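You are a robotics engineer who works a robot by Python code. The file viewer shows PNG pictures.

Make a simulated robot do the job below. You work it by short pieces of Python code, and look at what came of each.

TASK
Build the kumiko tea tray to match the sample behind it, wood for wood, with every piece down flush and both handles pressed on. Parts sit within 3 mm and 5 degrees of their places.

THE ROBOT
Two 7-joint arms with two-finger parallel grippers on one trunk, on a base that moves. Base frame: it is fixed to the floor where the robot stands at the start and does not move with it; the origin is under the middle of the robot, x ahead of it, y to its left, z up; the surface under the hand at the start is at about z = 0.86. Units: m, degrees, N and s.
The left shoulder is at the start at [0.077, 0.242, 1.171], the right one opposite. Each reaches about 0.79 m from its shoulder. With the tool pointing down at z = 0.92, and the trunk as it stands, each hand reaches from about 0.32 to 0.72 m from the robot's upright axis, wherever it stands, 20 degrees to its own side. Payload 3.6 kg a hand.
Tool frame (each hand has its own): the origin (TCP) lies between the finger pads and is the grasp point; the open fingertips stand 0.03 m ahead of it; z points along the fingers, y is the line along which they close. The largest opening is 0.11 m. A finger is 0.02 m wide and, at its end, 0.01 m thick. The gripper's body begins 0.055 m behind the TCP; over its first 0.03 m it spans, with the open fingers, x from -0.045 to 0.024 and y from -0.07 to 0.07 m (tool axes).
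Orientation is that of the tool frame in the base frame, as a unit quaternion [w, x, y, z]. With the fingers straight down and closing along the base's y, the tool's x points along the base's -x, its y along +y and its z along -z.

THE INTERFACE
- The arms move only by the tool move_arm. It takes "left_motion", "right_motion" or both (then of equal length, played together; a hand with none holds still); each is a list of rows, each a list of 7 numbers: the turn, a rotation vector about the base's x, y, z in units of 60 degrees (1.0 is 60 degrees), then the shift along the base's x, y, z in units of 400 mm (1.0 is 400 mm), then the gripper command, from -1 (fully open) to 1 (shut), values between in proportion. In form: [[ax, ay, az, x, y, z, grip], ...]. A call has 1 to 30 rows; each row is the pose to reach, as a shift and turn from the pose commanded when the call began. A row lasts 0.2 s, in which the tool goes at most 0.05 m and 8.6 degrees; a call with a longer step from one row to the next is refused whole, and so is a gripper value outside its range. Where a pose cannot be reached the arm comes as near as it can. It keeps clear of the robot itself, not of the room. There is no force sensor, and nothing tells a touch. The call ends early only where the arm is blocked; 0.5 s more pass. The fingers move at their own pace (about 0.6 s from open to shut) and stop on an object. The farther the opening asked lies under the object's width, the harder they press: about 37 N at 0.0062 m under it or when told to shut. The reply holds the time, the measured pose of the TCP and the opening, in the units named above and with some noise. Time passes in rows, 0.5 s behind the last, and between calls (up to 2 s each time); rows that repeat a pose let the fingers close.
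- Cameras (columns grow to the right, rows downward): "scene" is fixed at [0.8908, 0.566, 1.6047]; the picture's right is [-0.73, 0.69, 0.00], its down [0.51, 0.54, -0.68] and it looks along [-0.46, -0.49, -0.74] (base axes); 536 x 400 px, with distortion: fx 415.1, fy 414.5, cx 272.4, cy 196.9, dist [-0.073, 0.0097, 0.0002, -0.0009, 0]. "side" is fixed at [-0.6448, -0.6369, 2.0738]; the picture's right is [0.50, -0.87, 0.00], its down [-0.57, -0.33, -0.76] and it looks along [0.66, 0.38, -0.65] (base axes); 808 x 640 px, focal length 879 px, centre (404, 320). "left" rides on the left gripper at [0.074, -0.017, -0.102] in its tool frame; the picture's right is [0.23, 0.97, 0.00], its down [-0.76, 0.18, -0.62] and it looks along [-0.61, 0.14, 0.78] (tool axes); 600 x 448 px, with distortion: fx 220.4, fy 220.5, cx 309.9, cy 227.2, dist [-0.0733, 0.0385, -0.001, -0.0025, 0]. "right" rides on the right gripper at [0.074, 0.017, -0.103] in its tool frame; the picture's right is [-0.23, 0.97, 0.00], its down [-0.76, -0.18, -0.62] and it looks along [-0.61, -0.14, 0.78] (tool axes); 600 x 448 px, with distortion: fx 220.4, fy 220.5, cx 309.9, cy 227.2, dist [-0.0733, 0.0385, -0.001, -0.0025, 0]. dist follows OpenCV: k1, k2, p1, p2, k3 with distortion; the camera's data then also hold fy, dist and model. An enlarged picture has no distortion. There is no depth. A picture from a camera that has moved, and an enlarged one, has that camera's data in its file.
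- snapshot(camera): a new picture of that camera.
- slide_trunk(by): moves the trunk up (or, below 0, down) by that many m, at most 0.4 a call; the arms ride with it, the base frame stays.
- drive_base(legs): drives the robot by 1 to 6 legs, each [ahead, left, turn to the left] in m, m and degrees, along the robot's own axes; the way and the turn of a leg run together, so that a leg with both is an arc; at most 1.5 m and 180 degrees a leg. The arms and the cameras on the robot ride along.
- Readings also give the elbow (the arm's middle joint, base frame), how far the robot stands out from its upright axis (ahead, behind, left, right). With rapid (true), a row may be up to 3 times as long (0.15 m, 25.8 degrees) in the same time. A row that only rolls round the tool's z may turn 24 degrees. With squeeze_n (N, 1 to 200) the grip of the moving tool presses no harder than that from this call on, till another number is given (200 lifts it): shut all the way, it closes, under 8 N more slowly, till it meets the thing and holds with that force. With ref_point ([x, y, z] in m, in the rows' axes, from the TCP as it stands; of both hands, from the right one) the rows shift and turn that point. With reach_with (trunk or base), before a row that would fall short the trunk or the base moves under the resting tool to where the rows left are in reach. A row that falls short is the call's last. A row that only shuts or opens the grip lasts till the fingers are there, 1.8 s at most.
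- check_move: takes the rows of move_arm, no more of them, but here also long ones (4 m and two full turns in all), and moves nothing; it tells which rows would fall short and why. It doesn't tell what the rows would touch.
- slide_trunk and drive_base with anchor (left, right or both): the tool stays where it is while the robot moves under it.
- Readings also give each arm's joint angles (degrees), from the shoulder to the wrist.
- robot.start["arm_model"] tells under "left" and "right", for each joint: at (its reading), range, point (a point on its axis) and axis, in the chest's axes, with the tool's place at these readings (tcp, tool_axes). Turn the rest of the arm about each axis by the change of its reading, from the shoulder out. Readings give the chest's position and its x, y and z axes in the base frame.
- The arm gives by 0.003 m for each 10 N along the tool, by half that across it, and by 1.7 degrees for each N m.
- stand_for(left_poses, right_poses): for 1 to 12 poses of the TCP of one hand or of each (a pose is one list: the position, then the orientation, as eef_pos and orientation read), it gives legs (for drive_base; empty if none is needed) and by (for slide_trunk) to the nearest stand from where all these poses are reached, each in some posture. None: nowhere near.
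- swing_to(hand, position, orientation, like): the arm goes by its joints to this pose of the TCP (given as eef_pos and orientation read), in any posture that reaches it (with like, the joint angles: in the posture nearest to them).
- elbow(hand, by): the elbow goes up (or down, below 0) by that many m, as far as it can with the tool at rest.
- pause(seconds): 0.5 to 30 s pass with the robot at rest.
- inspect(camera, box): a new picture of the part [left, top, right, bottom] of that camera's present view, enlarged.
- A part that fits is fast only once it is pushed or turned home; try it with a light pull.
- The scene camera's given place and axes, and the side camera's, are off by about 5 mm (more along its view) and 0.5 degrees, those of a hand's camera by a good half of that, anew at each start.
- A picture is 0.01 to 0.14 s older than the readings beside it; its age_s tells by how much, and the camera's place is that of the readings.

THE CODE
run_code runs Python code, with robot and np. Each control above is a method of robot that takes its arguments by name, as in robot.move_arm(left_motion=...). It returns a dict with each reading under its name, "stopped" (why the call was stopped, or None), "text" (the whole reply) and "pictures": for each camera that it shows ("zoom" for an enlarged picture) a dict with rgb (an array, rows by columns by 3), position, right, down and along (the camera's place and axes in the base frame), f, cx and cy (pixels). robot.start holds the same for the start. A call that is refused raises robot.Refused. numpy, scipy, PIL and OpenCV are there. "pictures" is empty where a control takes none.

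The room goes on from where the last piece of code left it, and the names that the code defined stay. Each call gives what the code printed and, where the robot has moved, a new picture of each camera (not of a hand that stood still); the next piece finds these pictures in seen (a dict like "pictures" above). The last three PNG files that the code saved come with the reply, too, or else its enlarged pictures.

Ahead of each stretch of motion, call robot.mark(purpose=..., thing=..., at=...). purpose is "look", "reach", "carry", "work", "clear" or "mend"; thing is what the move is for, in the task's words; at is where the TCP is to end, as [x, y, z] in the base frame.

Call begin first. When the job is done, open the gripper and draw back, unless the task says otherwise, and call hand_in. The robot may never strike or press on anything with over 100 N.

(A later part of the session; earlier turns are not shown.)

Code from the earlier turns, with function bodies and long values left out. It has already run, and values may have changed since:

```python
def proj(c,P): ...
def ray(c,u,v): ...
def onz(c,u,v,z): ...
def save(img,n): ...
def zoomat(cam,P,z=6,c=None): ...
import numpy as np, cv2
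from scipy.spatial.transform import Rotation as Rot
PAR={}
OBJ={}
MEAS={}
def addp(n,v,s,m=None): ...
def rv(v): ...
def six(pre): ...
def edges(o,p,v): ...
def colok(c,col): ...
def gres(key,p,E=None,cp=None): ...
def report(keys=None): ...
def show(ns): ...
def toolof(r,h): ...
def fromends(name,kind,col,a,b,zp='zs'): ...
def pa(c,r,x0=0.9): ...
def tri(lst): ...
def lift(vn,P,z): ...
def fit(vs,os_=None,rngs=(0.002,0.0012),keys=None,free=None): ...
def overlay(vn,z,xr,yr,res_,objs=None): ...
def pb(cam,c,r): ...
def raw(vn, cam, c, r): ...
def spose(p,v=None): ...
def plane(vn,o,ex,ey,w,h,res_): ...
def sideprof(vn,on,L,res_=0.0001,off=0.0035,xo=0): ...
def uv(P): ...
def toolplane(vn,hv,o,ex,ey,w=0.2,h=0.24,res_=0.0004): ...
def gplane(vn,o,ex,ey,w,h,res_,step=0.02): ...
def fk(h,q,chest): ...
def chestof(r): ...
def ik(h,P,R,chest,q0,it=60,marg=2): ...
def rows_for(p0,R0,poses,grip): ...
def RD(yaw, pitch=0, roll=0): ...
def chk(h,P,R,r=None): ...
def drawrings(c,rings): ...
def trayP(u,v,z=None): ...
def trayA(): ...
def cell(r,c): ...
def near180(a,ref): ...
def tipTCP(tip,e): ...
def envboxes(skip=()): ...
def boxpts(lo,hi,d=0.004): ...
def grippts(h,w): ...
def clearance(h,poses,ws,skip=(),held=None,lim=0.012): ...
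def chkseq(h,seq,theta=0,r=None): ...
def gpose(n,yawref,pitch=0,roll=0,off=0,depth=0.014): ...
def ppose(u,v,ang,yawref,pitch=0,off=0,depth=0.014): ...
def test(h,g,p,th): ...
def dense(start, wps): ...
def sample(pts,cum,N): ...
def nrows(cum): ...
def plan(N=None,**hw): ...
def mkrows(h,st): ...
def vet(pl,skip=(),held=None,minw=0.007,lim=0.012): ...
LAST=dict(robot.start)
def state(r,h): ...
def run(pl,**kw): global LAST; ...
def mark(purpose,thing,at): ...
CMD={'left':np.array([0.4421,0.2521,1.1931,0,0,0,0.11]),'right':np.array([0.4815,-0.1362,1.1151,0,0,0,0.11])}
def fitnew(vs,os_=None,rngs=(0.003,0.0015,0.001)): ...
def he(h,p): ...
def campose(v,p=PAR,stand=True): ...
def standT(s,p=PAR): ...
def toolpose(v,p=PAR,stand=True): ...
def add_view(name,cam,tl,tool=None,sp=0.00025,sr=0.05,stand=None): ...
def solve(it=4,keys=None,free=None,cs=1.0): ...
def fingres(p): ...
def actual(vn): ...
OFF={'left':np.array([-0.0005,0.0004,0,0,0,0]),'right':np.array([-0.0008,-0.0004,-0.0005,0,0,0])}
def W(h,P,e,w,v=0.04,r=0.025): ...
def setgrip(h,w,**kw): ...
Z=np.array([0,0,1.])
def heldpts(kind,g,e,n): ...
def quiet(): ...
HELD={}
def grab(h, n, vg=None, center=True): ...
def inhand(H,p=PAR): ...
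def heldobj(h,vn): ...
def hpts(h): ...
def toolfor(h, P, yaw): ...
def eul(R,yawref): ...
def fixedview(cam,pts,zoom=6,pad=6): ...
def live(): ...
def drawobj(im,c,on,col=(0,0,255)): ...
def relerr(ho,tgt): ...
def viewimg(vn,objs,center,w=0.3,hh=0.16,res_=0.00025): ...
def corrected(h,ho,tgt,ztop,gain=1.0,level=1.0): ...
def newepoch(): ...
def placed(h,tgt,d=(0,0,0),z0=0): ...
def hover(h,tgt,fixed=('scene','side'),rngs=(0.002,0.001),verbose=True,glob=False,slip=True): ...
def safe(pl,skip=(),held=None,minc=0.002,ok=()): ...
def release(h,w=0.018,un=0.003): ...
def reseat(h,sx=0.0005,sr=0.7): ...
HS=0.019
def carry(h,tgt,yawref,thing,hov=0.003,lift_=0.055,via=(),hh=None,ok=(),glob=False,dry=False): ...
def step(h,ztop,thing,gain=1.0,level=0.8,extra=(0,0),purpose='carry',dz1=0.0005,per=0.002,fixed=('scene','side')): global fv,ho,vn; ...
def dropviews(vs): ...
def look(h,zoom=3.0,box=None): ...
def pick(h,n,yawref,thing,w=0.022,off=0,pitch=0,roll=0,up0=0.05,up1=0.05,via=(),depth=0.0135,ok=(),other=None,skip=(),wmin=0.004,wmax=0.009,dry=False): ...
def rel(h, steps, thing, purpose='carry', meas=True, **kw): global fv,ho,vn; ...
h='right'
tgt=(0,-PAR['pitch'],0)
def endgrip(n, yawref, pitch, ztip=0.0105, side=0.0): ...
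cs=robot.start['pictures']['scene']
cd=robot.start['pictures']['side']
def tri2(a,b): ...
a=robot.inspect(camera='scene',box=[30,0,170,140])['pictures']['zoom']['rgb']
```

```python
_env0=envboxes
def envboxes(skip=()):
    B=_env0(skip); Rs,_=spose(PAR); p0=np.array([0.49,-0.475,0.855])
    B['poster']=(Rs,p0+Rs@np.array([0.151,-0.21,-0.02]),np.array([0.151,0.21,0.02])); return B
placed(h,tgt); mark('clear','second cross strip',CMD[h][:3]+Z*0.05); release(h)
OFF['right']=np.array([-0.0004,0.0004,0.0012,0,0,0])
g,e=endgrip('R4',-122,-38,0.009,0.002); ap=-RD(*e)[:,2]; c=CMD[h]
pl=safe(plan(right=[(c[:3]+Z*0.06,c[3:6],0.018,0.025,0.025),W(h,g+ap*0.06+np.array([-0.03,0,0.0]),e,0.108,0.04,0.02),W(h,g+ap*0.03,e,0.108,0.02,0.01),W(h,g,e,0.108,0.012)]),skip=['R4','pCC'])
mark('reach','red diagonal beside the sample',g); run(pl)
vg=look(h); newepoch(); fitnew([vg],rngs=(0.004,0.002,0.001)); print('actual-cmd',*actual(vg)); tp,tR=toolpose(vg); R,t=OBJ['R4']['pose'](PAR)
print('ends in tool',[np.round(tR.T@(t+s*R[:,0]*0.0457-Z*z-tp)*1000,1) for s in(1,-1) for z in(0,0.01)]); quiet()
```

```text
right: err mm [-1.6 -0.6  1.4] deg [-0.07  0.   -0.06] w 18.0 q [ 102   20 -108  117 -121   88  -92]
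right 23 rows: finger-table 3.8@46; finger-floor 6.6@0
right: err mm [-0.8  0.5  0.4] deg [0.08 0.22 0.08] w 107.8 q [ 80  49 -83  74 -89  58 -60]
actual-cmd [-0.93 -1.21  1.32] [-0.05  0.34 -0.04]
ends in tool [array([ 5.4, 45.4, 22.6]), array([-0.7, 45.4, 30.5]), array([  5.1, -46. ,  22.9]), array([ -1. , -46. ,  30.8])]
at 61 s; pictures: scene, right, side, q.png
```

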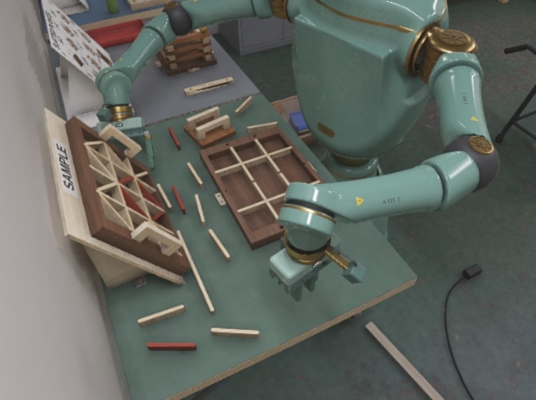

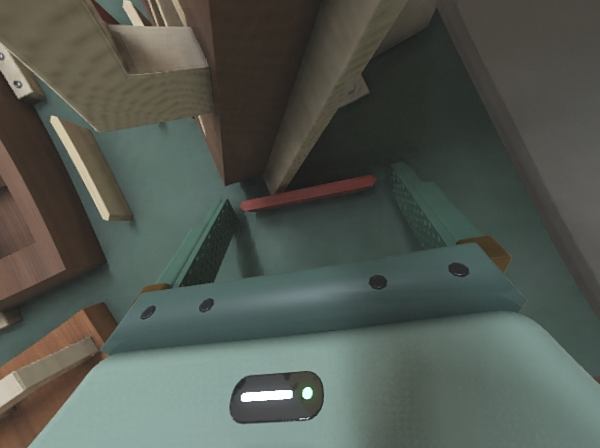

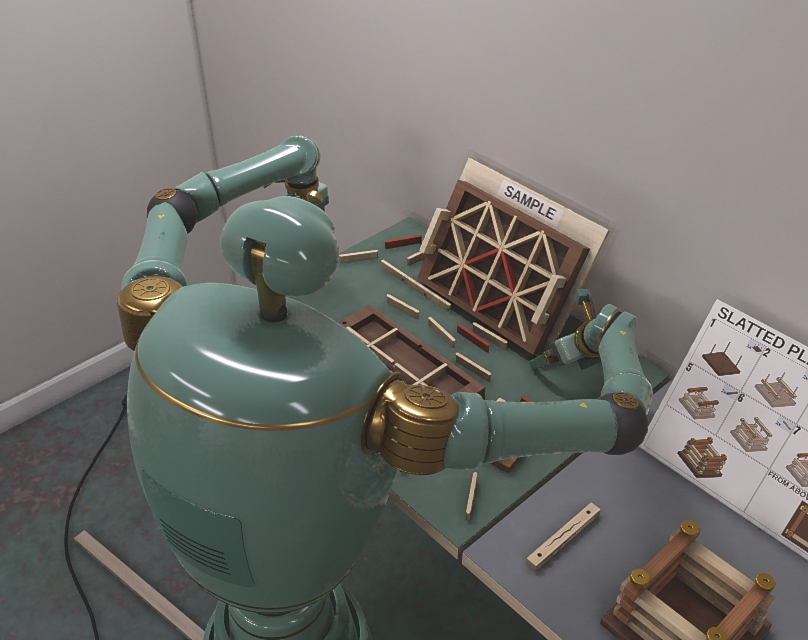

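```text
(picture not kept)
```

```python
print(LAST['right_elbow'])
r=setgrip(h,0,squeeze_n=12); assert 0.086<r['right_width']<0.094
R,t=OBJ['R4']['pose'](PAR); c=CMD[h].copy(); new=np.array([0.556,-0.292,t[2]]); d=new-t; side=-R[:,1]
OBJ['R4']['old']=True
pl=safe(plan(right=[(c[:3]+side*0.012+Z*0.006,c[3:6],0,0.012,0.008),(c[:3]+d+Z*0.008,c[3:6],0,0.025,0.006),(c[:3]+d-Z*0.0005,c[3:6],0,0.005)]),ok=['finger-'],skip=['R4'])
print(clearance(h,[(s[:3],RD(*s[3:6])) for s in pl[h]],[0.0915]*len(pl[h]),skip=['R4']))
mark('carry','red diagonal beside the sample',c[:3]+d); r=run(pl); print(r['right_elbow'])
save(zoomat('right',new,2.5)['rgb'],'a.png')
```

```text
[0.2885, -0.4623, 1.1024]
right: err mm [-0.8 -1.7  1. ] deg [ 0.22  0.05 -0.05] w 90.5 q [ 80  50 -82  74 -89  58 -60]
right 7 rows: finger-board -2.3@0; finger-table 3.3@14
finger-table 2.1@6; finger-smp 10.8@0
right: err mm [-0.3 -0.1  1.2] deg [ 0.27 -0.05 -0.07] w 90.5 q [ 76  65 -82  92 -89  54 -57]
[0.2225, -0.5109, 1.1144]
at 65 s; pictures: scene, right, side, a.png
```

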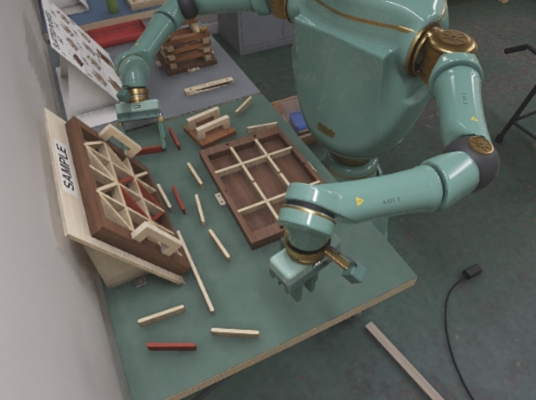

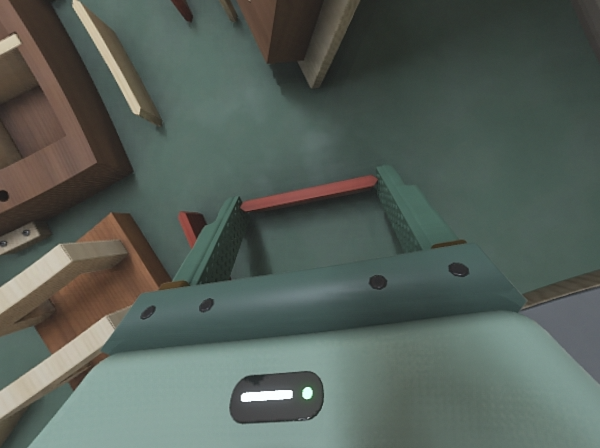

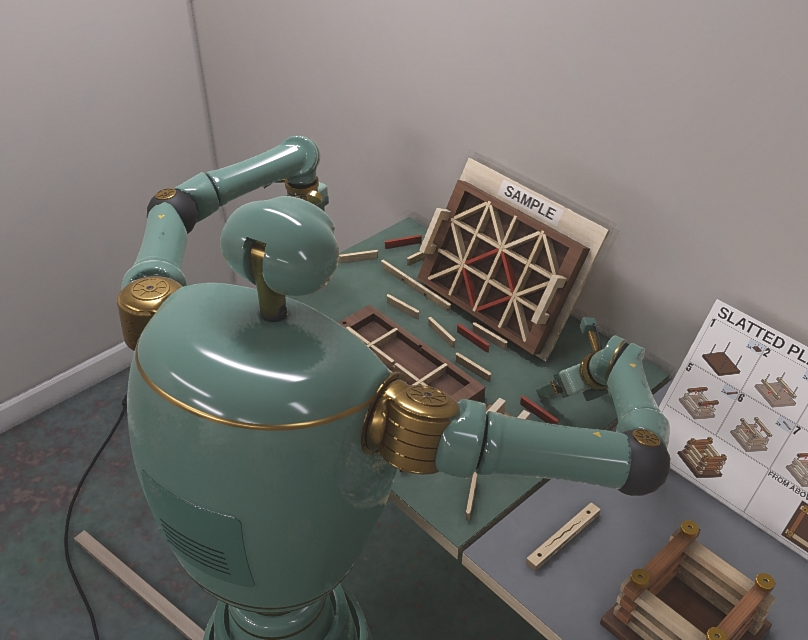

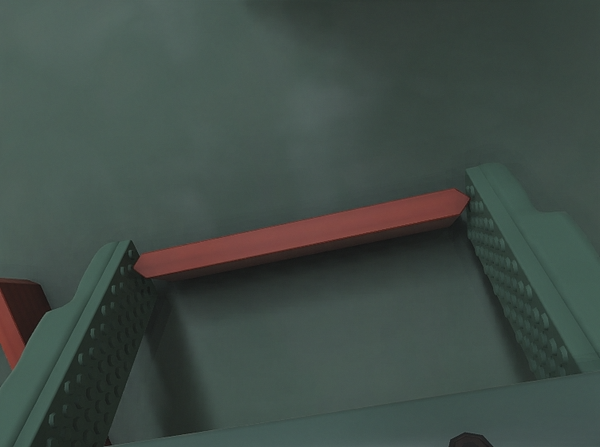

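```python
mark('clear','red diagonal beside the sample',[0.555,-0.24,0.975]); setgrip(h,0.108,squeeze_n=200)
for k in [k for k in MEAS if k[1]=='R4']: MEAS.pop(k)
addp('R4.x',new[0],.003); addp('R4.y',new[1],.003); addp('R4.c',PAR['R4.c'],.05); OBJ['R4']['old']=False
c=CMD[h].copy()
pl=safe(plan(right=[(c[:3]+Z*0.05,c[3:6],0.108,0.02,0.02),(np.array([0.545,-0.25,0.975]),(-25,0,0),0.03,0.04)]),ok=['finger-table'])
run(pl)
before=dict(LAST)
mark('reach','third cross strip',rv([0,0,np.radians(-12)])@CMD['left'][:3])
r=robot.drive_base(legs=[[0,0,-12]]); LAST=r; print(r['text'])
```

```text
right: err mm [-1.4 -1.7 -0.5] deg [ 0.4   0.02 -0.13] w 108.6 q [ 75  65 -82  92 -89  54 -58]
right 17 rows: finger-table 3.3@0
right: err mm [-0.3 -0.1  1.1] deg [-0.11  0.02 -0.07] w 30.1 q [ 109   43 -105   90 -113   98 -140]
clock: 70.6
left_eef_pos: [0.6544, 0.1991, 0.9851]
left_orientation: [-0.003, 0.802, 0.597, 0.0]
left_width: 0.02
left_joint angles: [95.0, 42.1, -81.3, 68.7, 123.5, -116.0, -29.8]
left_elbow: [0.4113, 0.353, 1.1573]
right_eef_pos: [0.48, -0.3569, 0.9766]
right_orientation: [0.001, 0.318, 0.948, 0.0]
right_width: 0.0301
right_joint angles: [109.0, 42.9, -105.1, 89.7, -112.7, 98.1, -139.5]
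right_elbow: [0.2235, -0.4897, 1.205]
trunk travel left (down, up): [-0.286, 0.477]
robot x, y, heading: [0.0005, 0.0027, -12.0]
stands out: [0.657, 0.288, 0.497, 0.506]
chest position: [0.0571, -0.0107, 1.1733]
chest axes: [[0.9655, -0.205, -0.1606], [0.2077, 0.9782, -0.0006], [0.1572, -0.0328, 0.987]]
at 71 s; pictures: scene, right, left, side
```

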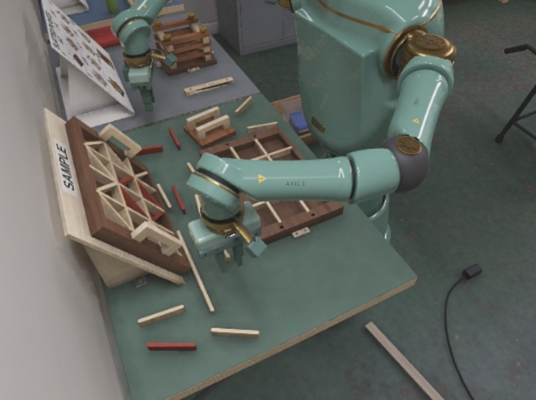

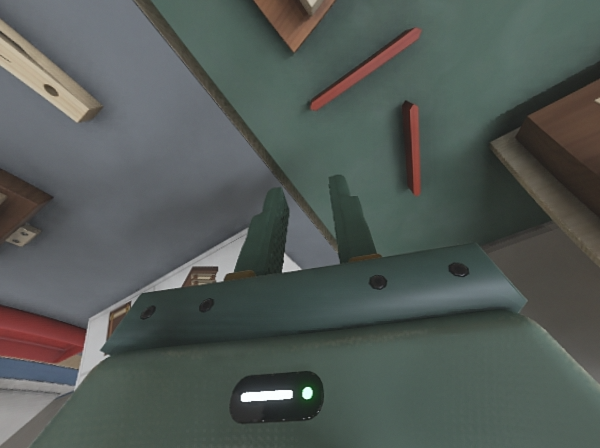

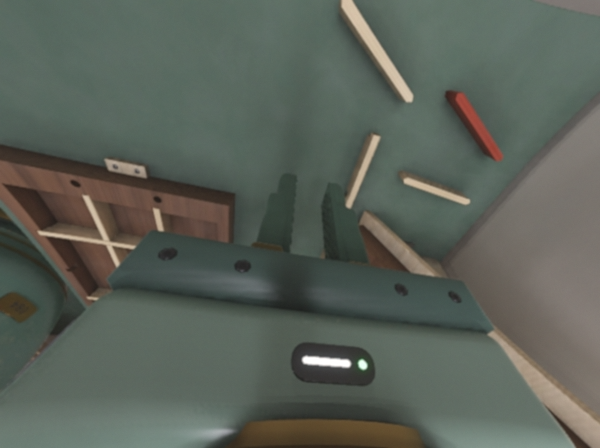

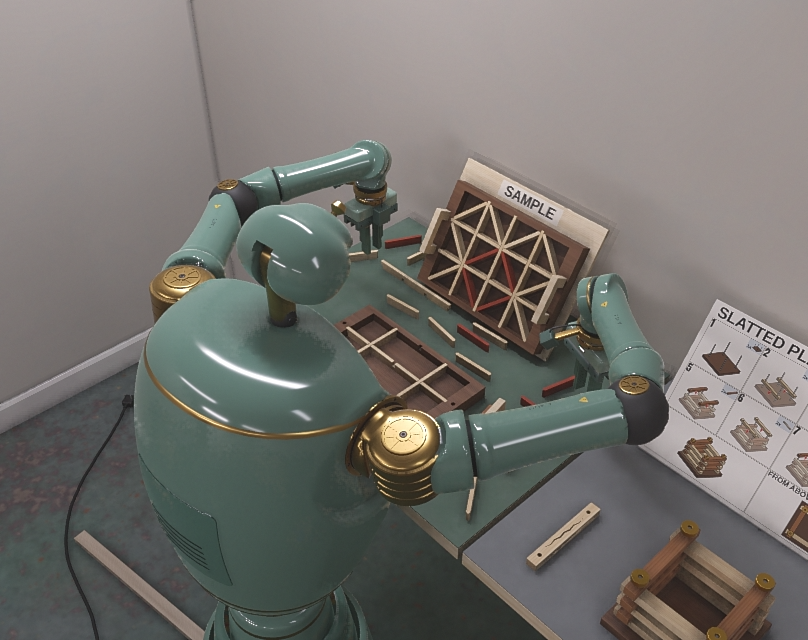

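```python
def rebase(before,after):
    c0,R0=chestof(before); c1,R1=chestof(after); a=np.degrees(np.arctan2(R1[1,0],R1[0,0])-np.arctan2(R0[1,0],R0[0,0])); Rz=rv([0,0,np.radians(a)]); d=c1-Rz@c0; d[2]=0
    for hh in CMD: CMD[hh][:3]=Rz@CMD[hh][:3]+d; CMD[hh][3]+=a; OFF[hh][:3]=Rz@OFF[hh][:3]; print(state(after,hh))
    print('turn',a,d)
rebase(before,LAST)
newepoch(); a=look('left'); b=look('right'); fv=[fixedview('scene',[[0.5,-0.35,0.87],[0.6,-0.22,0.87]]),fixedview('side',[[0.5,-0.35,0.87],[0.6,-0.22,0.87]])]
fit(fv,['R4'],rngs=(0.004,0.002,0.001),keys=[(v,'R4') for v in fv],free=lambda n:n.startswith('R4.'))
fitnew([a,b],rngs=(0.005,0.003,0.0015,0.001)); solve(2,keys=[k for k in MEAS if k[0] in fv+[a,b]],free=lambda n:n.split('.')[0] in('R4',a,b))
report([k for k in MEAS if k[0] in fv+[a,b]]); show(six(a+'.')); show(six(b+'.')); print(actual(a),actual(b)); show(['R4.x','R4.y','R4.c'])
for off in(-0.055,-0.062,-0.072):
    g,e=gpose('CB',-107,off=off); print(off,clearance('left',[(g,RD(*e)),(g+Z*0.03,RD(*e))],[0.02,0.02],skip=['CB'],lim=0.02))
quiet()
```

```text
left: err mm [-0.4 -0.3  0.1] deg [0.28 0.2  0.32] w 20.0 q [  95   42  -81   69  124 -116  -30]
right: err mm [-0.5 -0.4  1.6] deg [-0.04 -0.11 -0.1 ] w 30.1 q [ 109   43 -105   90 -113   98 -140]
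turn -11.990211299831376 [-0.00067513  0.00126348  0.        ]
('vC106', 'R4') 18 med|r| 0.24 in 1.00
('vI107', 'R4') 25 med|r| 0.09 in 1.00
('vL104', 'tray') 138 med|r| 0.18 in 0.99
('vL104', 'CB') 24 med|r| 0.14 in 1.00
('vL104', 'R1') 32 med|r| 0.22 in 1.00
('vL104', 'P1') 32 med|r| 0.09 in 1.00
('vL104', 'P2') 27 med|r| 0.17 in 1.00
('vL104', 'smp') 3 med|r| 0.59 in 1.00
('vL104', 'pL2') 11 med|r| 0.29 in 1.00
('vL104', 'pL1') 34 med|r| 0.19 in 1.00
('vL104', 'pCA') 30 med|r| 0.32 in 1.00
('vR105', 'R3') 32 med|r| 0.43 in 1.00
('vR105', 'R4') 32 med|r| 0.26 in 1.00
('vR105', 'smp') 9 med|r| 0.13 in 1.00
vL104.x=-0.08(0.12)  vL104.y=-0.08(0.14)  vL104.z=-1.07(0.09)  vL104.a=-0.04(0.04)  vL104.b=0.02(0.02)  vL104.c=-0.06(0.01)
vR105.x=-0.29(0.20)  vR105.y=-0.69(0.23)  vR105.z=0.71(0.28)  vR105.a=0.01(0.05)  vR105.b=-0.02(0.05)  vR105.c=-0.06(0.04)
(array([-0.97, -0.94, -0.94]), array([0.21, 0.15, 0.33])) (array([-0.35, -0.85,  1.56]), array([-0.11, -0.03, -0.09]))
R4.x=555.53(0.15)  R4.y=-291.64(0.10)  R4.c=-31.75(0.13)
-0.055 finger-table 5.0@0; body-smph1 11.3@0; body-board 19.6@0
-0.062 finger-table 5.0@0; body-smph1 18.3@0
-0.072 finger-table 5.0@0
at 71 s; pictures: q.png
```

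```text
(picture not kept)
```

```python
h='left'; OFF['left']=np.array([-0.0008,0.0,0.0005,0.1,0,0])
pick(h,'CB',-107,'third cross strip',w=0.022,off=-0.058,up0=0,up1=0.04); quiet()
```

```text
left 6 rows: finger-table 5.5@12
left: err mm [ 1.5 -0.5  1. ] deg [0.14 0.39 0.42] w 22.3 q [  87   24  -78   37  110 -104  -49]
left: err mm [ 1.2 -0.6  1.1] deg [0.14 0.39 0.42] w 5.8 q [  87   24  -78   37  110 -104  -49]
grasp actual-cmd [-0.53 -0.66  0.12] [0.21 0.32 0.51]
in hand [-57.5  -0.8  16. ]
at 73 s; pictures: scene, left, side, q.png
```

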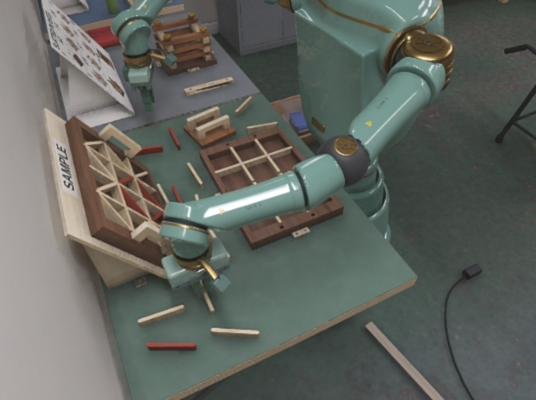

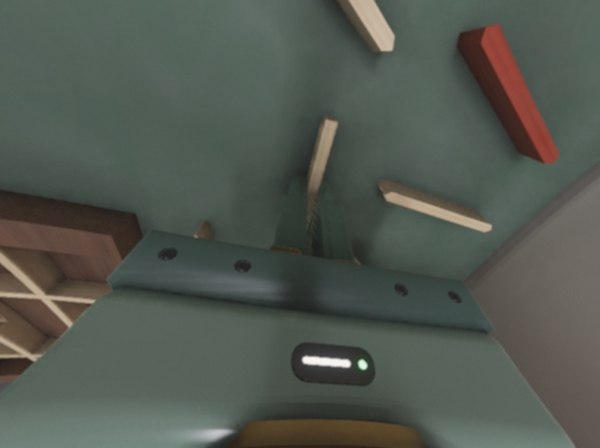

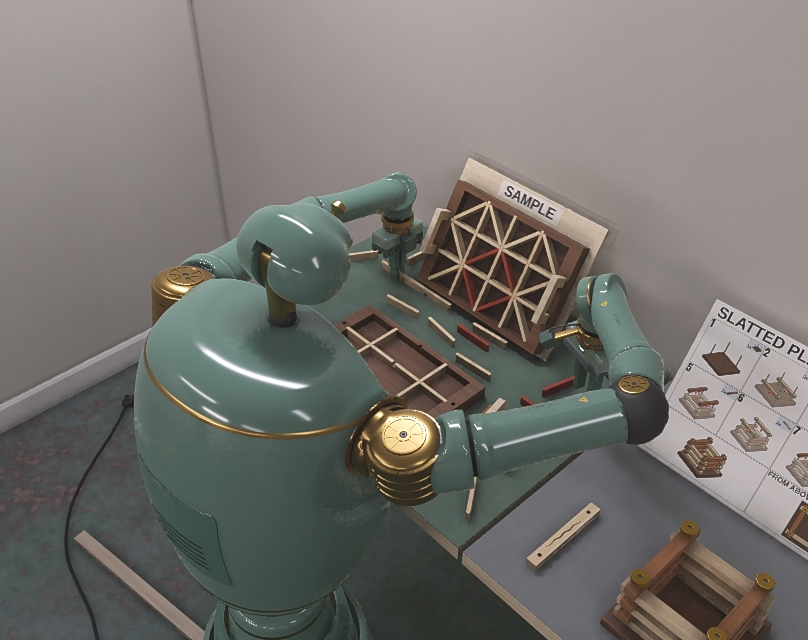

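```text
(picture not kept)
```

```python
def carry(h,tgt,yawref,thing,hov=0.003,lift_=0.055,via=(),hh=None,ok=(),glob=False,dry=False,first=None,other=None):
    hh=HS if hh is None else hh
    yaw=near180(trayA()+tgt[2],yawref); P,e=toolfor(h,trayP(tgt[0],tgt[1])+Z*(hh+hov),yaw); c=CMD[h]
    wps=(first or [(c[:3]+Z*lift_,c[3:6],0,0.025,0.03)])+list(via)+[W(h,P+Z*0.025,e,0,0.04,0.015),W(h,P,e,0,0.007)]
    pl=safe(plan(**{h:wps},**(other or {})),ok=ok,minc=0.0015)
    if dry: return pl
    mark('carry',thing,P); run(pl); return hover(h,tgt,glob=glob)
Rt,tt=OBJ['tray']['pose'](PAR); U=Rt[:,0].copy(); V=Rt[:,1].copy(); c=CMD[h].copy()
tgt=(0,0,0); OFF['left']=np.array([-0.0012,0.0004,0.0008,0,0,0])
vn,ho,fv=carry(h,tgt,-17,'third cross strip',ok=['held-table'],first=[(c[:3]+Z*0.01-U*0.009,c[3:6],0,0.012,0.008),(c[:3]+Z*0.055-U*0.04,c[3:6],0,0.03,0.025)]); quiet()
```

```text
left 18 rows: held-table 0.8@0; held-rimu1 3.0@36; held-rimu-1 3.0@36; held-pL1 3.1@36; held-pL2 3.2@36; finger-table 5.8@0; held-smp 5.8@0
left: err mm [-2.3 -1.4 -0.8] deg [ 0.11 -0.02  0.16] w 5.8 q [ 103   33 -106  134  110  -92  124]
vL110:317,0.14 vC111:294,0.08 vI112:138,0.16 | held 14,0.38 49,0.15 37,0.20
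inhand [-58.13   0.04  16.28  -0.01  -0.02  -0.06] actual-cmd [-1.47 -1.06 -1.27] [0.05 0.   0.19]
piece - target: u,v,z(top above rim) mm [ 0.8  -1.05 19.65] yaw,pitch,roll [ 0.11 -0.    0.03]
at 77 s; pictures: scene, left, side, q.png
```

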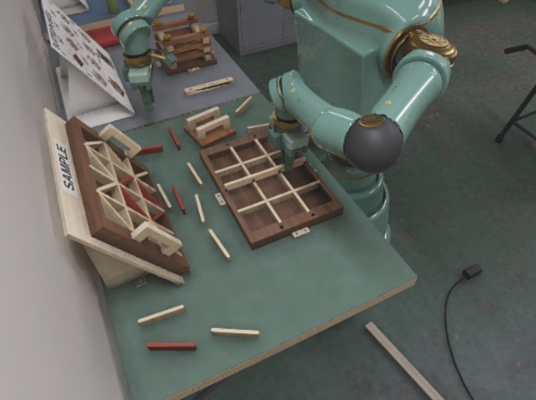

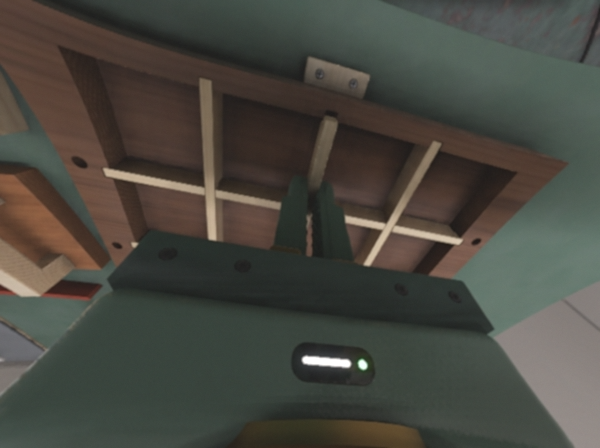

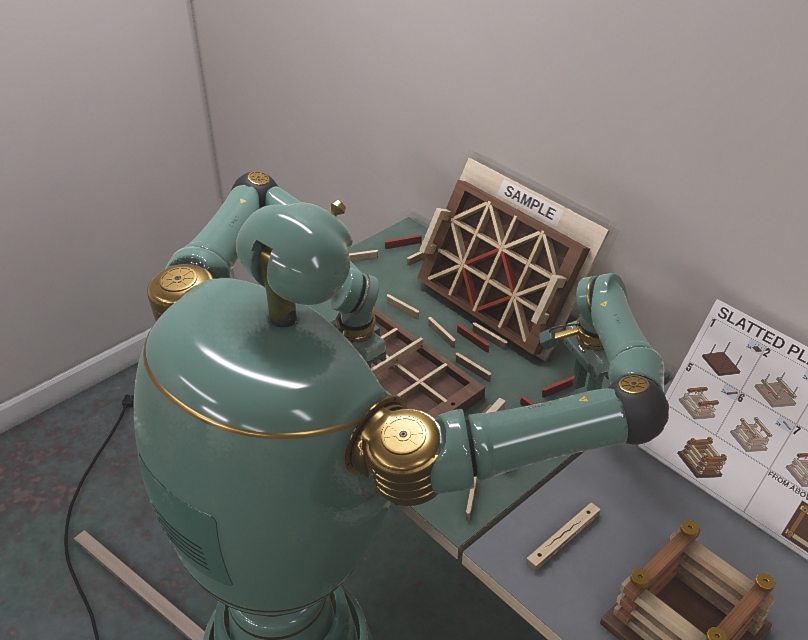

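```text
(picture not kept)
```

```python
step(h,0.016,'third cross strip',gain=0.75,extra=(-0.3,0),dz1=0.0); quiet()
```

```text
left: err mm [-0.8 -1.5 -0.8] deg [ 0.14 -0.03  0.25] w 5.8 q [ 102   33 -107  134  109  -92  123]
vL114:313,0.12 vC115:299,0.10 vI116:150,0.16 | held 14,0.36 49,0.13 36,0.21
inhand [-58.15   0.01  16.28  -0.01  -0.02  -0.09] actual-cmd [-1.19 -0.69 -0.95] [0.11 0.03 0.27]
piece - target: u,v,z(top above rim) mm [ 0.18  0.21 16.28] yaw,pitch,roll [0.08 0.05 0.06]
at 78 s; pictures: scene, left, side, q.png
```

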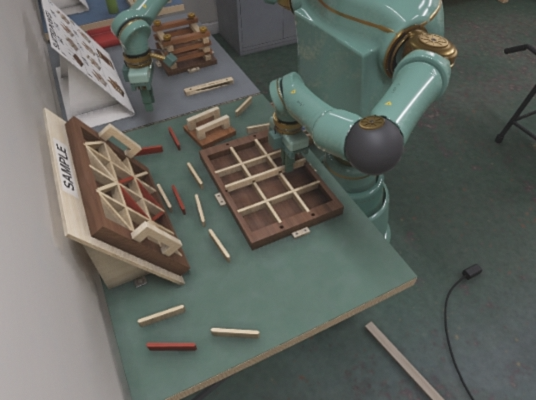

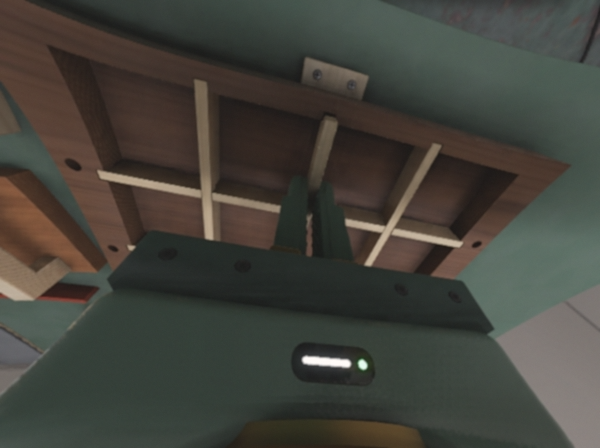

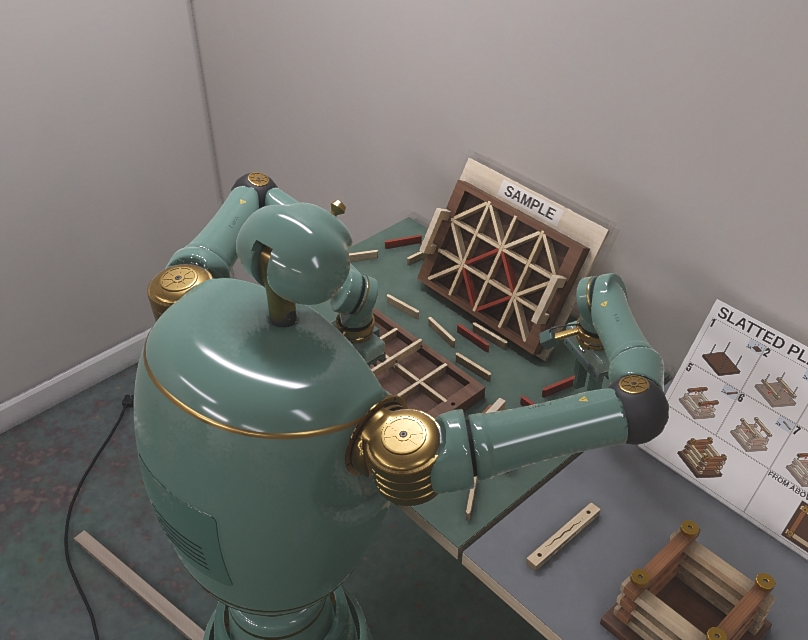

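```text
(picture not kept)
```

```python
show(['pL2.u','pL2.v','pL1.u','pL1.v'])
rel(h,[(-0.2,-0.2,-2.5,-0.1),(-0.3,-0.2,-5.5,-0.1),(-0.4,-0.2,-8,-0.1),(-0.6,-0.2,-9.5,-0.1)],'third cross strip'); quiet()
```

```text
pL2.u=35.77(0.07)  pL2.v=0.01(0.12)  pL1.u=-36.24(0.05)  pL1.v=-0.06(0.11)
left: err mm [-0.1 -1.6  0.7] deg [0.16 0.09 0.35] w 5.8 q [ 101   33 -107  133  107  -92  123]
vL118:303,0.12 vC119:284,0.10 vI120:147,0.16 | held 13,0.38 51,0.13 36,0.17
inhand [-58.13   0.08  16.28  -0.01  -0.    -0.05] actual-cmd [-0.74 -0.86  0.15] [0.13 0.1  0.33]
piece - target: u,v,z(top above rim) mm [-0.11  0.02  7.8 ] yaw,pitch,roll [0.08 0.13 0.06]
at 80 s; pictures: scene, left, side, q.png
```

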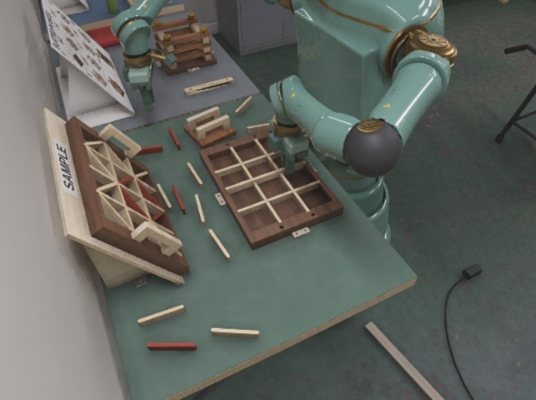

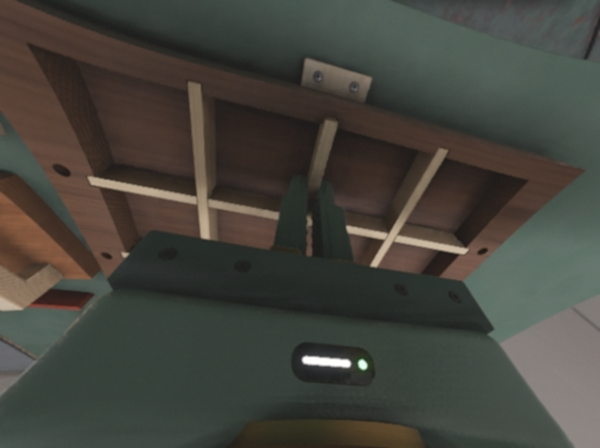

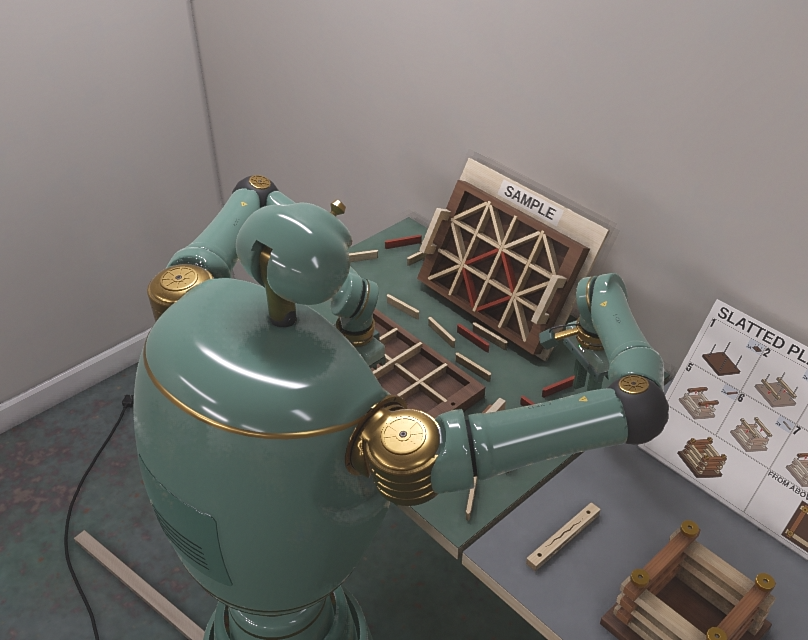

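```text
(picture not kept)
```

```python
rel(h,[(-0.1,0,-3,-0.05),(-0.1,0,-6.5,-0.05),(-0.1,0,-9.5,-0.05),(-0.1,0,-12,-0.05)],'third cross strip','work')
for n in('pL2','pL1','pCA','pCC'): show([n+'.'+k for k in 'uvczb'])
quiet()
```

```text
left: err mm [-0.6 -0.5  3.9] deg [ 0.25 -0.04  0.4 ] w 5.8 q [ 100   33 -108  133  106  -92  123]
vL122:299,0.12 vC123:293,0.11 vI124:151,0.15 | held 14,0.26 53,0.07 33,0.15
inhand [-58.16   0.04  16.24  -0.    -0.    -0.08] actual-cmd [-0.7  -0.85  3.96] [ 0.06 -0.06  0.42]
piece - target: u,v,z(top above rim) mm [-0.01 -0.01 -0.17] yaw,pitch,roll [ 0.08 -0.04  0.04]
pL2.u=35.84(0.07)  pL2.v=-0.07(0.12)  pL2.c=90.01(0.05)  pL2.z=-0.15(0.08)  pL2.b=0.00(0.05)
pL1.u=-36.17(0.06)  pL1.v=-0.11(0.10)  pL1.c=90.00(0.04)  pL1.z=-0.14(0.07)  pL1.b=-0.01(0.04)
pCA.u=-0.27(0.12)  pCA.v=71.72(0.08)  pCA.c=0.01(0.05)  pCA.z=-0.21(0.07)  pCA.b=-0.01(0.05)
pCC.u=-0.34(0.14)  pCC.v=-72.18(0.08)  pCC.c=0.04(0.06)  pCC.z=-0.17(0.07)  pCC.b=0.04(0.07)
at 81 s; pictures: scene, left, side, q.png
```

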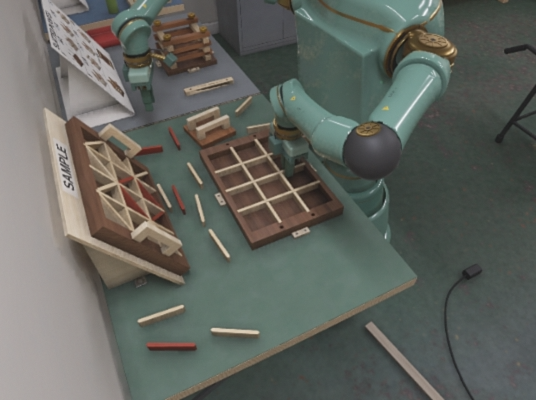

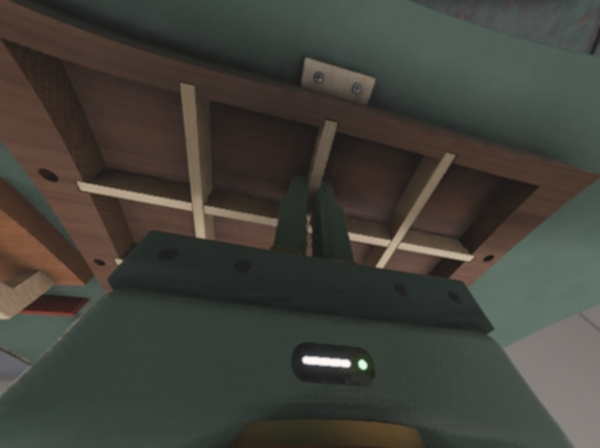

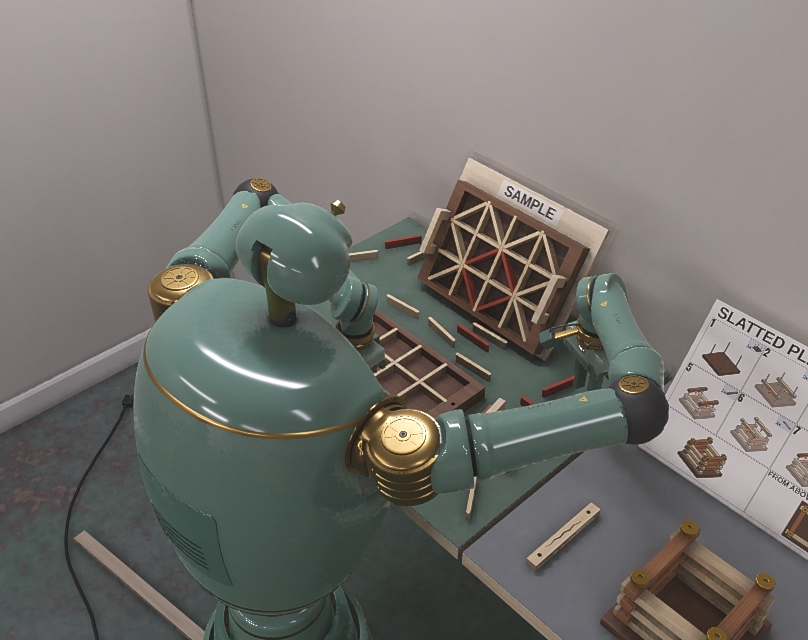

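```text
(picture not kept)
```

```python
src9=r'''
def celltgt(r,c):
    u,v,a=cell(r,c); g=PAR['pitch']
    du=[0,PAR['pL2.u']-g/2,PAR['pL1.u']+g/2,0]; dv=[0,PAR['pCA.v']-g,PAR['pCB.v'],PAR['pCC.v']+g,0]
    return (u+(du[r]+du[r+1])/2,v+(dv[c]+dv[c+1])/2,a)
def piecepose(tgt,yaw,s,zc,th,lat=0,dyaw=0):
    # s, lat, zc in mm; s toward the low (camera side) end, lat to the piece's +y
    Ry=rv([0,0,np.radians(yaw+dyaw)]); R=Ry@rv([0,-np.radians(th),0])
    cen=trayP(tgt[0],tgt[1])+Ry@np.array([-s,lat,zc-10])/1000
    return R,cen+R[:,2]*0.01
def cmdfor(h,ho,Rg,tg,gain=0.8):
    R,t=OBJ[ho]['pose'](PAR); c=CMD[h]; tp,tR=toolpose(ho[1:]); dR=Rg@R.T
    err=tp-c[:3]; back=(1-gain)*(err-OFF[h][:3])*[1,1,0]
    P=c[:3]+(tg+dR@(tp-t))-tp+back
    return [*P,*eul(dR@RD(*c[3:6]),c[3]),0]
TH=2.5
def carryd(h,rc,yawref,thing,lift_=0.045,via=(),ok=('held-table',),first=None,other=None,dry=False,sgn=1):
    global vn,ho,fv,tgt,YAW,SGN
    tgt=celltgt(*rc); YAW=near180(trayA()+tgt[2],yawref); SGN=sgn
    Rg,tg=piecepose(tgt,YAW,-2*sgn,23.3,TH*sgn); R,t=inhand(HELD[h]); Rt_=Rg@R.T; P=tg-Rt_@t; e=eul(Rt_,YAW); c=CMD[h]
    wps=(first or [(c[:3]+Z*lift_,c[3:6],0,0.025,0.025)])+list(via)+[W(h,P+Z*0.02,e,0,0.04,0.013),W(h,P,e,0,0.008)]
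    pl=safe(plan(**{h:wps},**(other or {})),ok=ok,minc=0.0012)
    if dry: return pl
    mark('carry',thing,P); run(pl); vn,ho,fv=hover(h,tgt); sl()
def sl():
    R,t=OBJ[ho]['pose'](PAR); Ry=rv([0,0,np.radians(YAW)]); d=Ry.T@(t-R[:,2]*0.01-trayP(tgt[0],tgt[1]))*1000; a=Rot.from_matrix(Ry.T@R).as_euler('ZYX',degrees=True)
    ends=[(t+e*R[:,0]*0.0455-trayP(0,0))[2]*1000 for e in(-1,1)]
    print('s %.2f lat %.2f yaw %.2f tilt %.2f | top at cam end %.2f, other end %.2f'%(-d[0],d[1],a[0],-a[1],*ends)); return -d[0],d[1],a[0],ends
def dsteps(h,seq,thing,purpose='carry',gain=0.8,lat=0,dyaw=0):
    global vn,ho,fv
    st=np.array([cmdfor(h,ho,*piecepose(tgt,YAW,s*SGN,zc,th*SGN,lat,dyaw),gain) for s,zc,th in seq])
    mark(purpose,thing,st[-1][:3]); run({h:st}); vn,ho,fv=hover(h,tgt); return sl()
INS=[(-2,21,2.5),(-1.5,19,2.5),(0.2,18.8,2.5),(1.3,18.5,2.5),(1.2,17.3,1.3),(0.9,15.5,0.4),(0.5,14,0)]
HOME=[(0.2,10,0),(0.1,5,0),(0,0.5,0),(0,-3.5,0)]
'''
open('diag.py','w').write(src9); exec(src9)
placed(h,tgt); mark('clear','third cross strip',CMD[h][:3]+Z*0.05); release(h)
OFF['left']=np.array([-0.0008,0.0,0.0006,0.1,0,0])
pick(h,'P3',-100,'pale diagonal',w=0.024,skip=['pCB'])
OFF['left']=np.array([-0.001,-0.0003,0.0,0,0,0])
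carryd(h,(2,0),-62,'pale diagonal'); quiet()
```

```text
left: err mm [-2.  -2.1  1.2] deg [-0.17  0.25  0.28] w 17.7 q [ 100   33 -108  133  105  -91  123]
left 17 rows: finger-table 5.5@34; finger-floor 5.7@0
left: err mm [-1.9 -1.5  0.4] deg [0.25 0.06 0.23] w 23.8 q [  85   34  -84   77  112 -104  -13]
left: err mm [-1.1 -2.7  0.3] deg [0.25 0.06 0.23] w 5.8 q [  85   34  -84   77  112 -104  -13]
grasp actual-cmd [-1.1  -1.81 -0.26] [0.21 0.06 0.32]
in hand [ 1.8 -0.  15.6]
left 11 rows: held-table 0.3@0; held-rimv1 2.3@22; held-rimu-1 2.3@22; finger-table 4.9@0; held-pL1 6.3@22; held-pCA 6.4@22
left: err mm [-1.6 -0.7 -1.3] deg [0.02 0.22 0.3 ] w 5.8 q [  91   61  -96  142  108 -100   63]
vL127:216,0.11 vC128:174,0.10 vI129:91,0.11 | held 14,0.07 23,0.14
inhand [ 1.79  0.04 15.4  -0.   -0.14 -0.03] actual-cmd [-2.1  -1.08 -0.23] [0.03 0.2  0.2 ]
piece - target: u,v,z(top above rim) mm [ 0.22 -2.19 23.31] yaw,pitch,roll [ 0.2  -2.53 -0.16]
s -2.14 lat -1.42 yaw 0.17 tilt 2.53 | top at cam end 21.30, other end 25.31
at 88 s; pictures: scene, left, side, q.png
```

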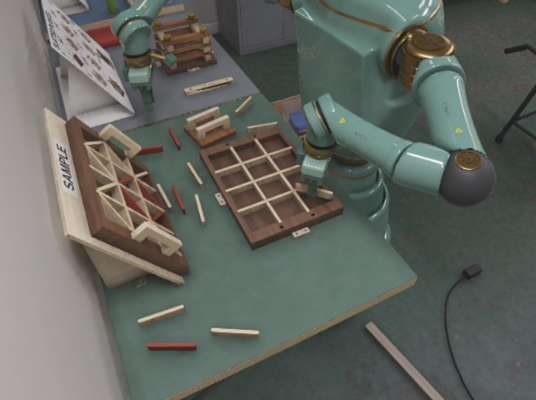

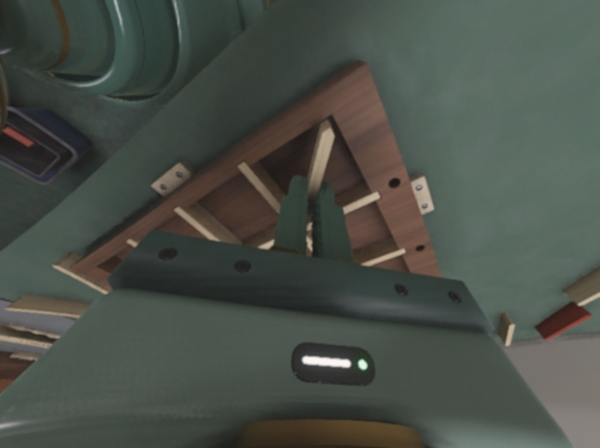

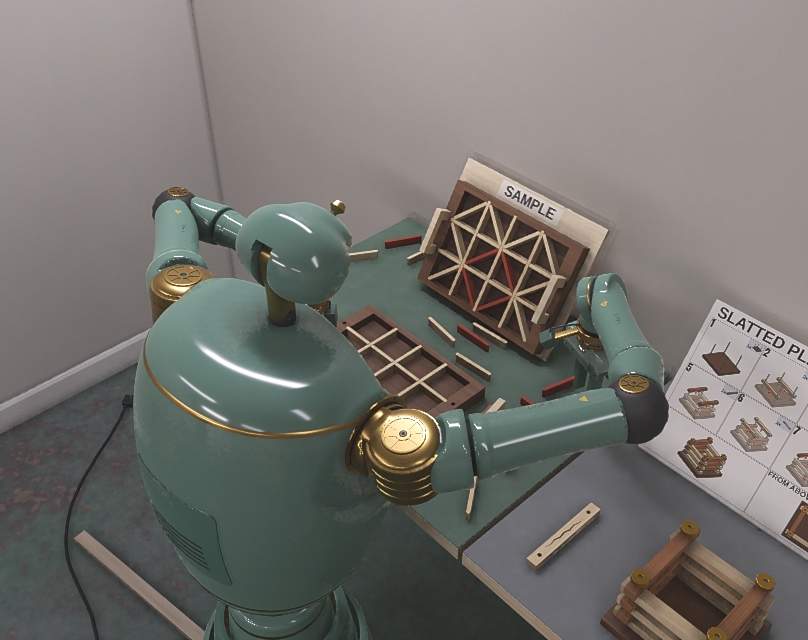

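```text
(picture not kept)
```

```python
def dsteps(h,seq,thing,purpose='carry',gain=0.8,lat=0,dyaw=0):
    global vn,ho,fv
    st=np.array([cmdfor(h,ho,*piecepose(tgt,YAW,s*SGN,zc,th*SGN,lat,dyaw),gain) for s,zc,th in seq])
    t=robot.check_move(**{h+'_motion':mkrows(h,st)})['text']; assert 'every row' in t,t
    mark(purpose,thing,st[-1][:3]); run({h:st}); vn,ho,fv=hover(h,tgt); return sl()
dsteps(h,INS,'pale diagonal'); quiet()
```

```text
left: err mm [-1.2 -1.1  0.5] deg [-0.13  0.28  0.48] w 5.8 q [  91   60  -97  140  108 -102   63]
vL131:185,0.15 vC132:175,0.11 vI133:89,0.12 | held 14,0.06 23,0.12
inhand [ 1.82  0.05 15.51 -0.   -0.14 -0.03] actual-cmd [-1.33 -0.85 -0.28] [-0.06  0.26  0.52]
piece - target: u,v,z(top above rim) mm [ 0.21  0.55 13.85] yaw,pitch,roll [ 0.33 -0.05 -0.11]
s 0.23 lat 0.52 yaw 0.31 tilt 0.05 | top at cam end 13.81, other end 13.88
at 90 s; pictures: scene, left, side, q.png
```

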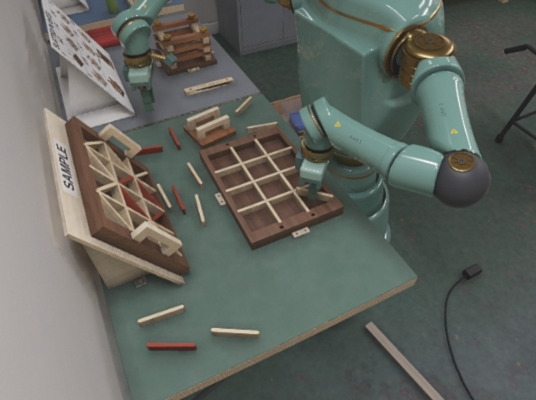

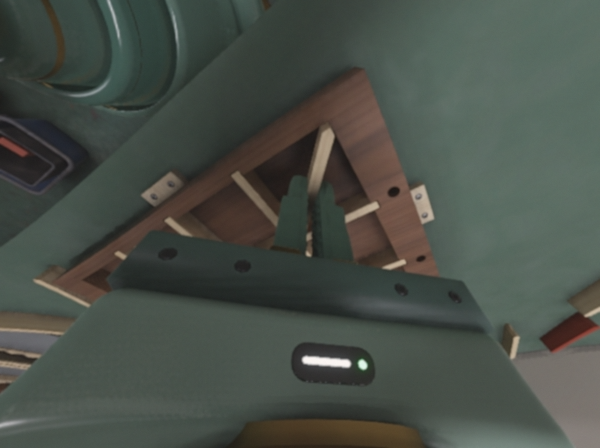

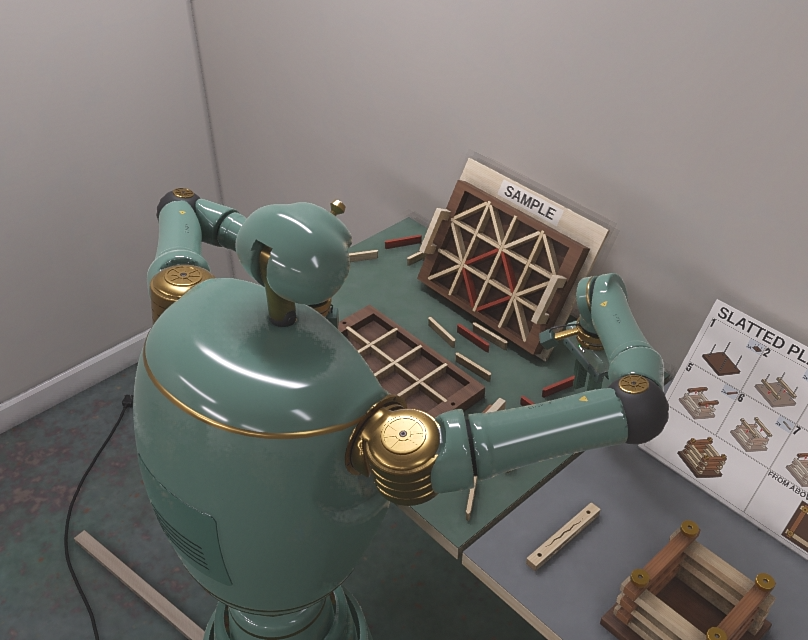

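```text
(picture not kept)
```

```python
dsteps(h,HOME,'pale diagonal','work',gain=1.0)
for n in('pL2','pL1','pCA','pCB'): show([n+'.'+k for k in 'uvcz'])
quiet()
```

```text
left: err mm [-0.2  0.2  3.8] deg [ 0.4  -0.16  0.22] w 5.8 q [  88   59  -98  140  104 -101   63]
vL135:153,0.18 vC136:185,0.09 vI137:86,0.11 | held 15,0.08 25,0.15
inhand [ 1.77  0.04 15.52 -0.   -0.25 -0.03] actual-cmd [-1.09 -0.86  3.13] [ 0.27 -0.09  0.29]
piece - target: u,v,z(top above rim) mm [ 0.32  0.02 -0.1 ] yaw,pitch,roll [-0.2   0.02  0.46]
s -0.21 lat 0.33 yaw -0.23 tilt -0.02 | top at cam end -0.09, other end -0.12
pL2.u=35.93(0.17)  pL2.v=-0.05(0.15)  pL2.c=90.02(0.09)  pL2.z=-0.18(0.14)
pL1.u=-35.80(0.13)  pL1.v=-0.11(0.13)  pL1.c=90.00(0.07)  pL1.z=-0.20(0.14)
pCA.u=-0.09(0.16)  pCA.v=71.71(0.09)  pCA.c=0.05(0.09)  pCA.z=-0.22(0.10)
pCB.u=-0.04(0.25)  pCB.v=-0.21(0.14)  pCB.c=0.05(0.14)  pCB.z=-0.13(0.13)
at 91 s; pictures: scene, left, side, q.png
```

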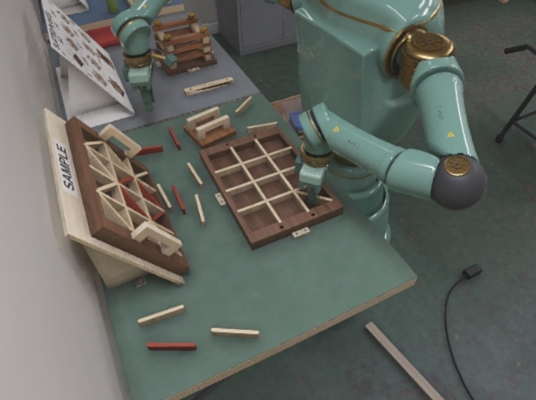

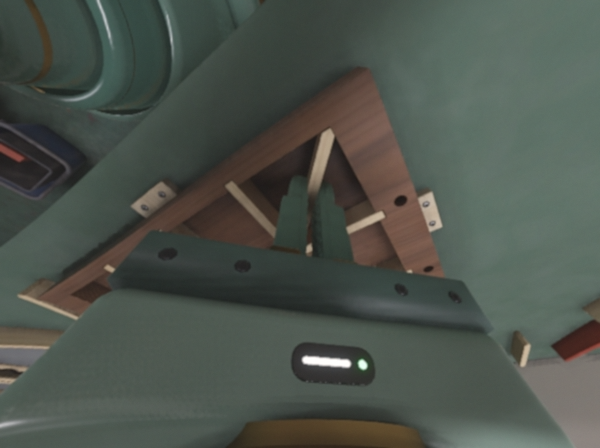

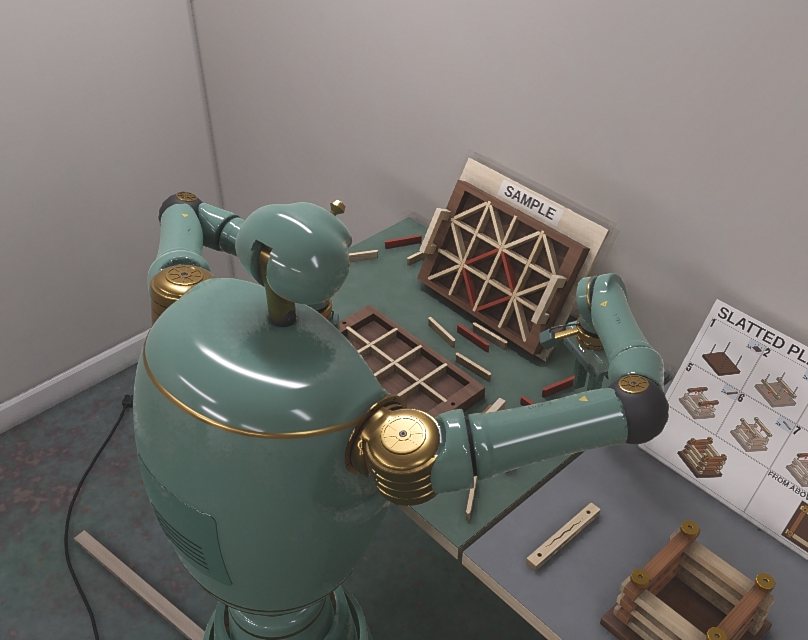

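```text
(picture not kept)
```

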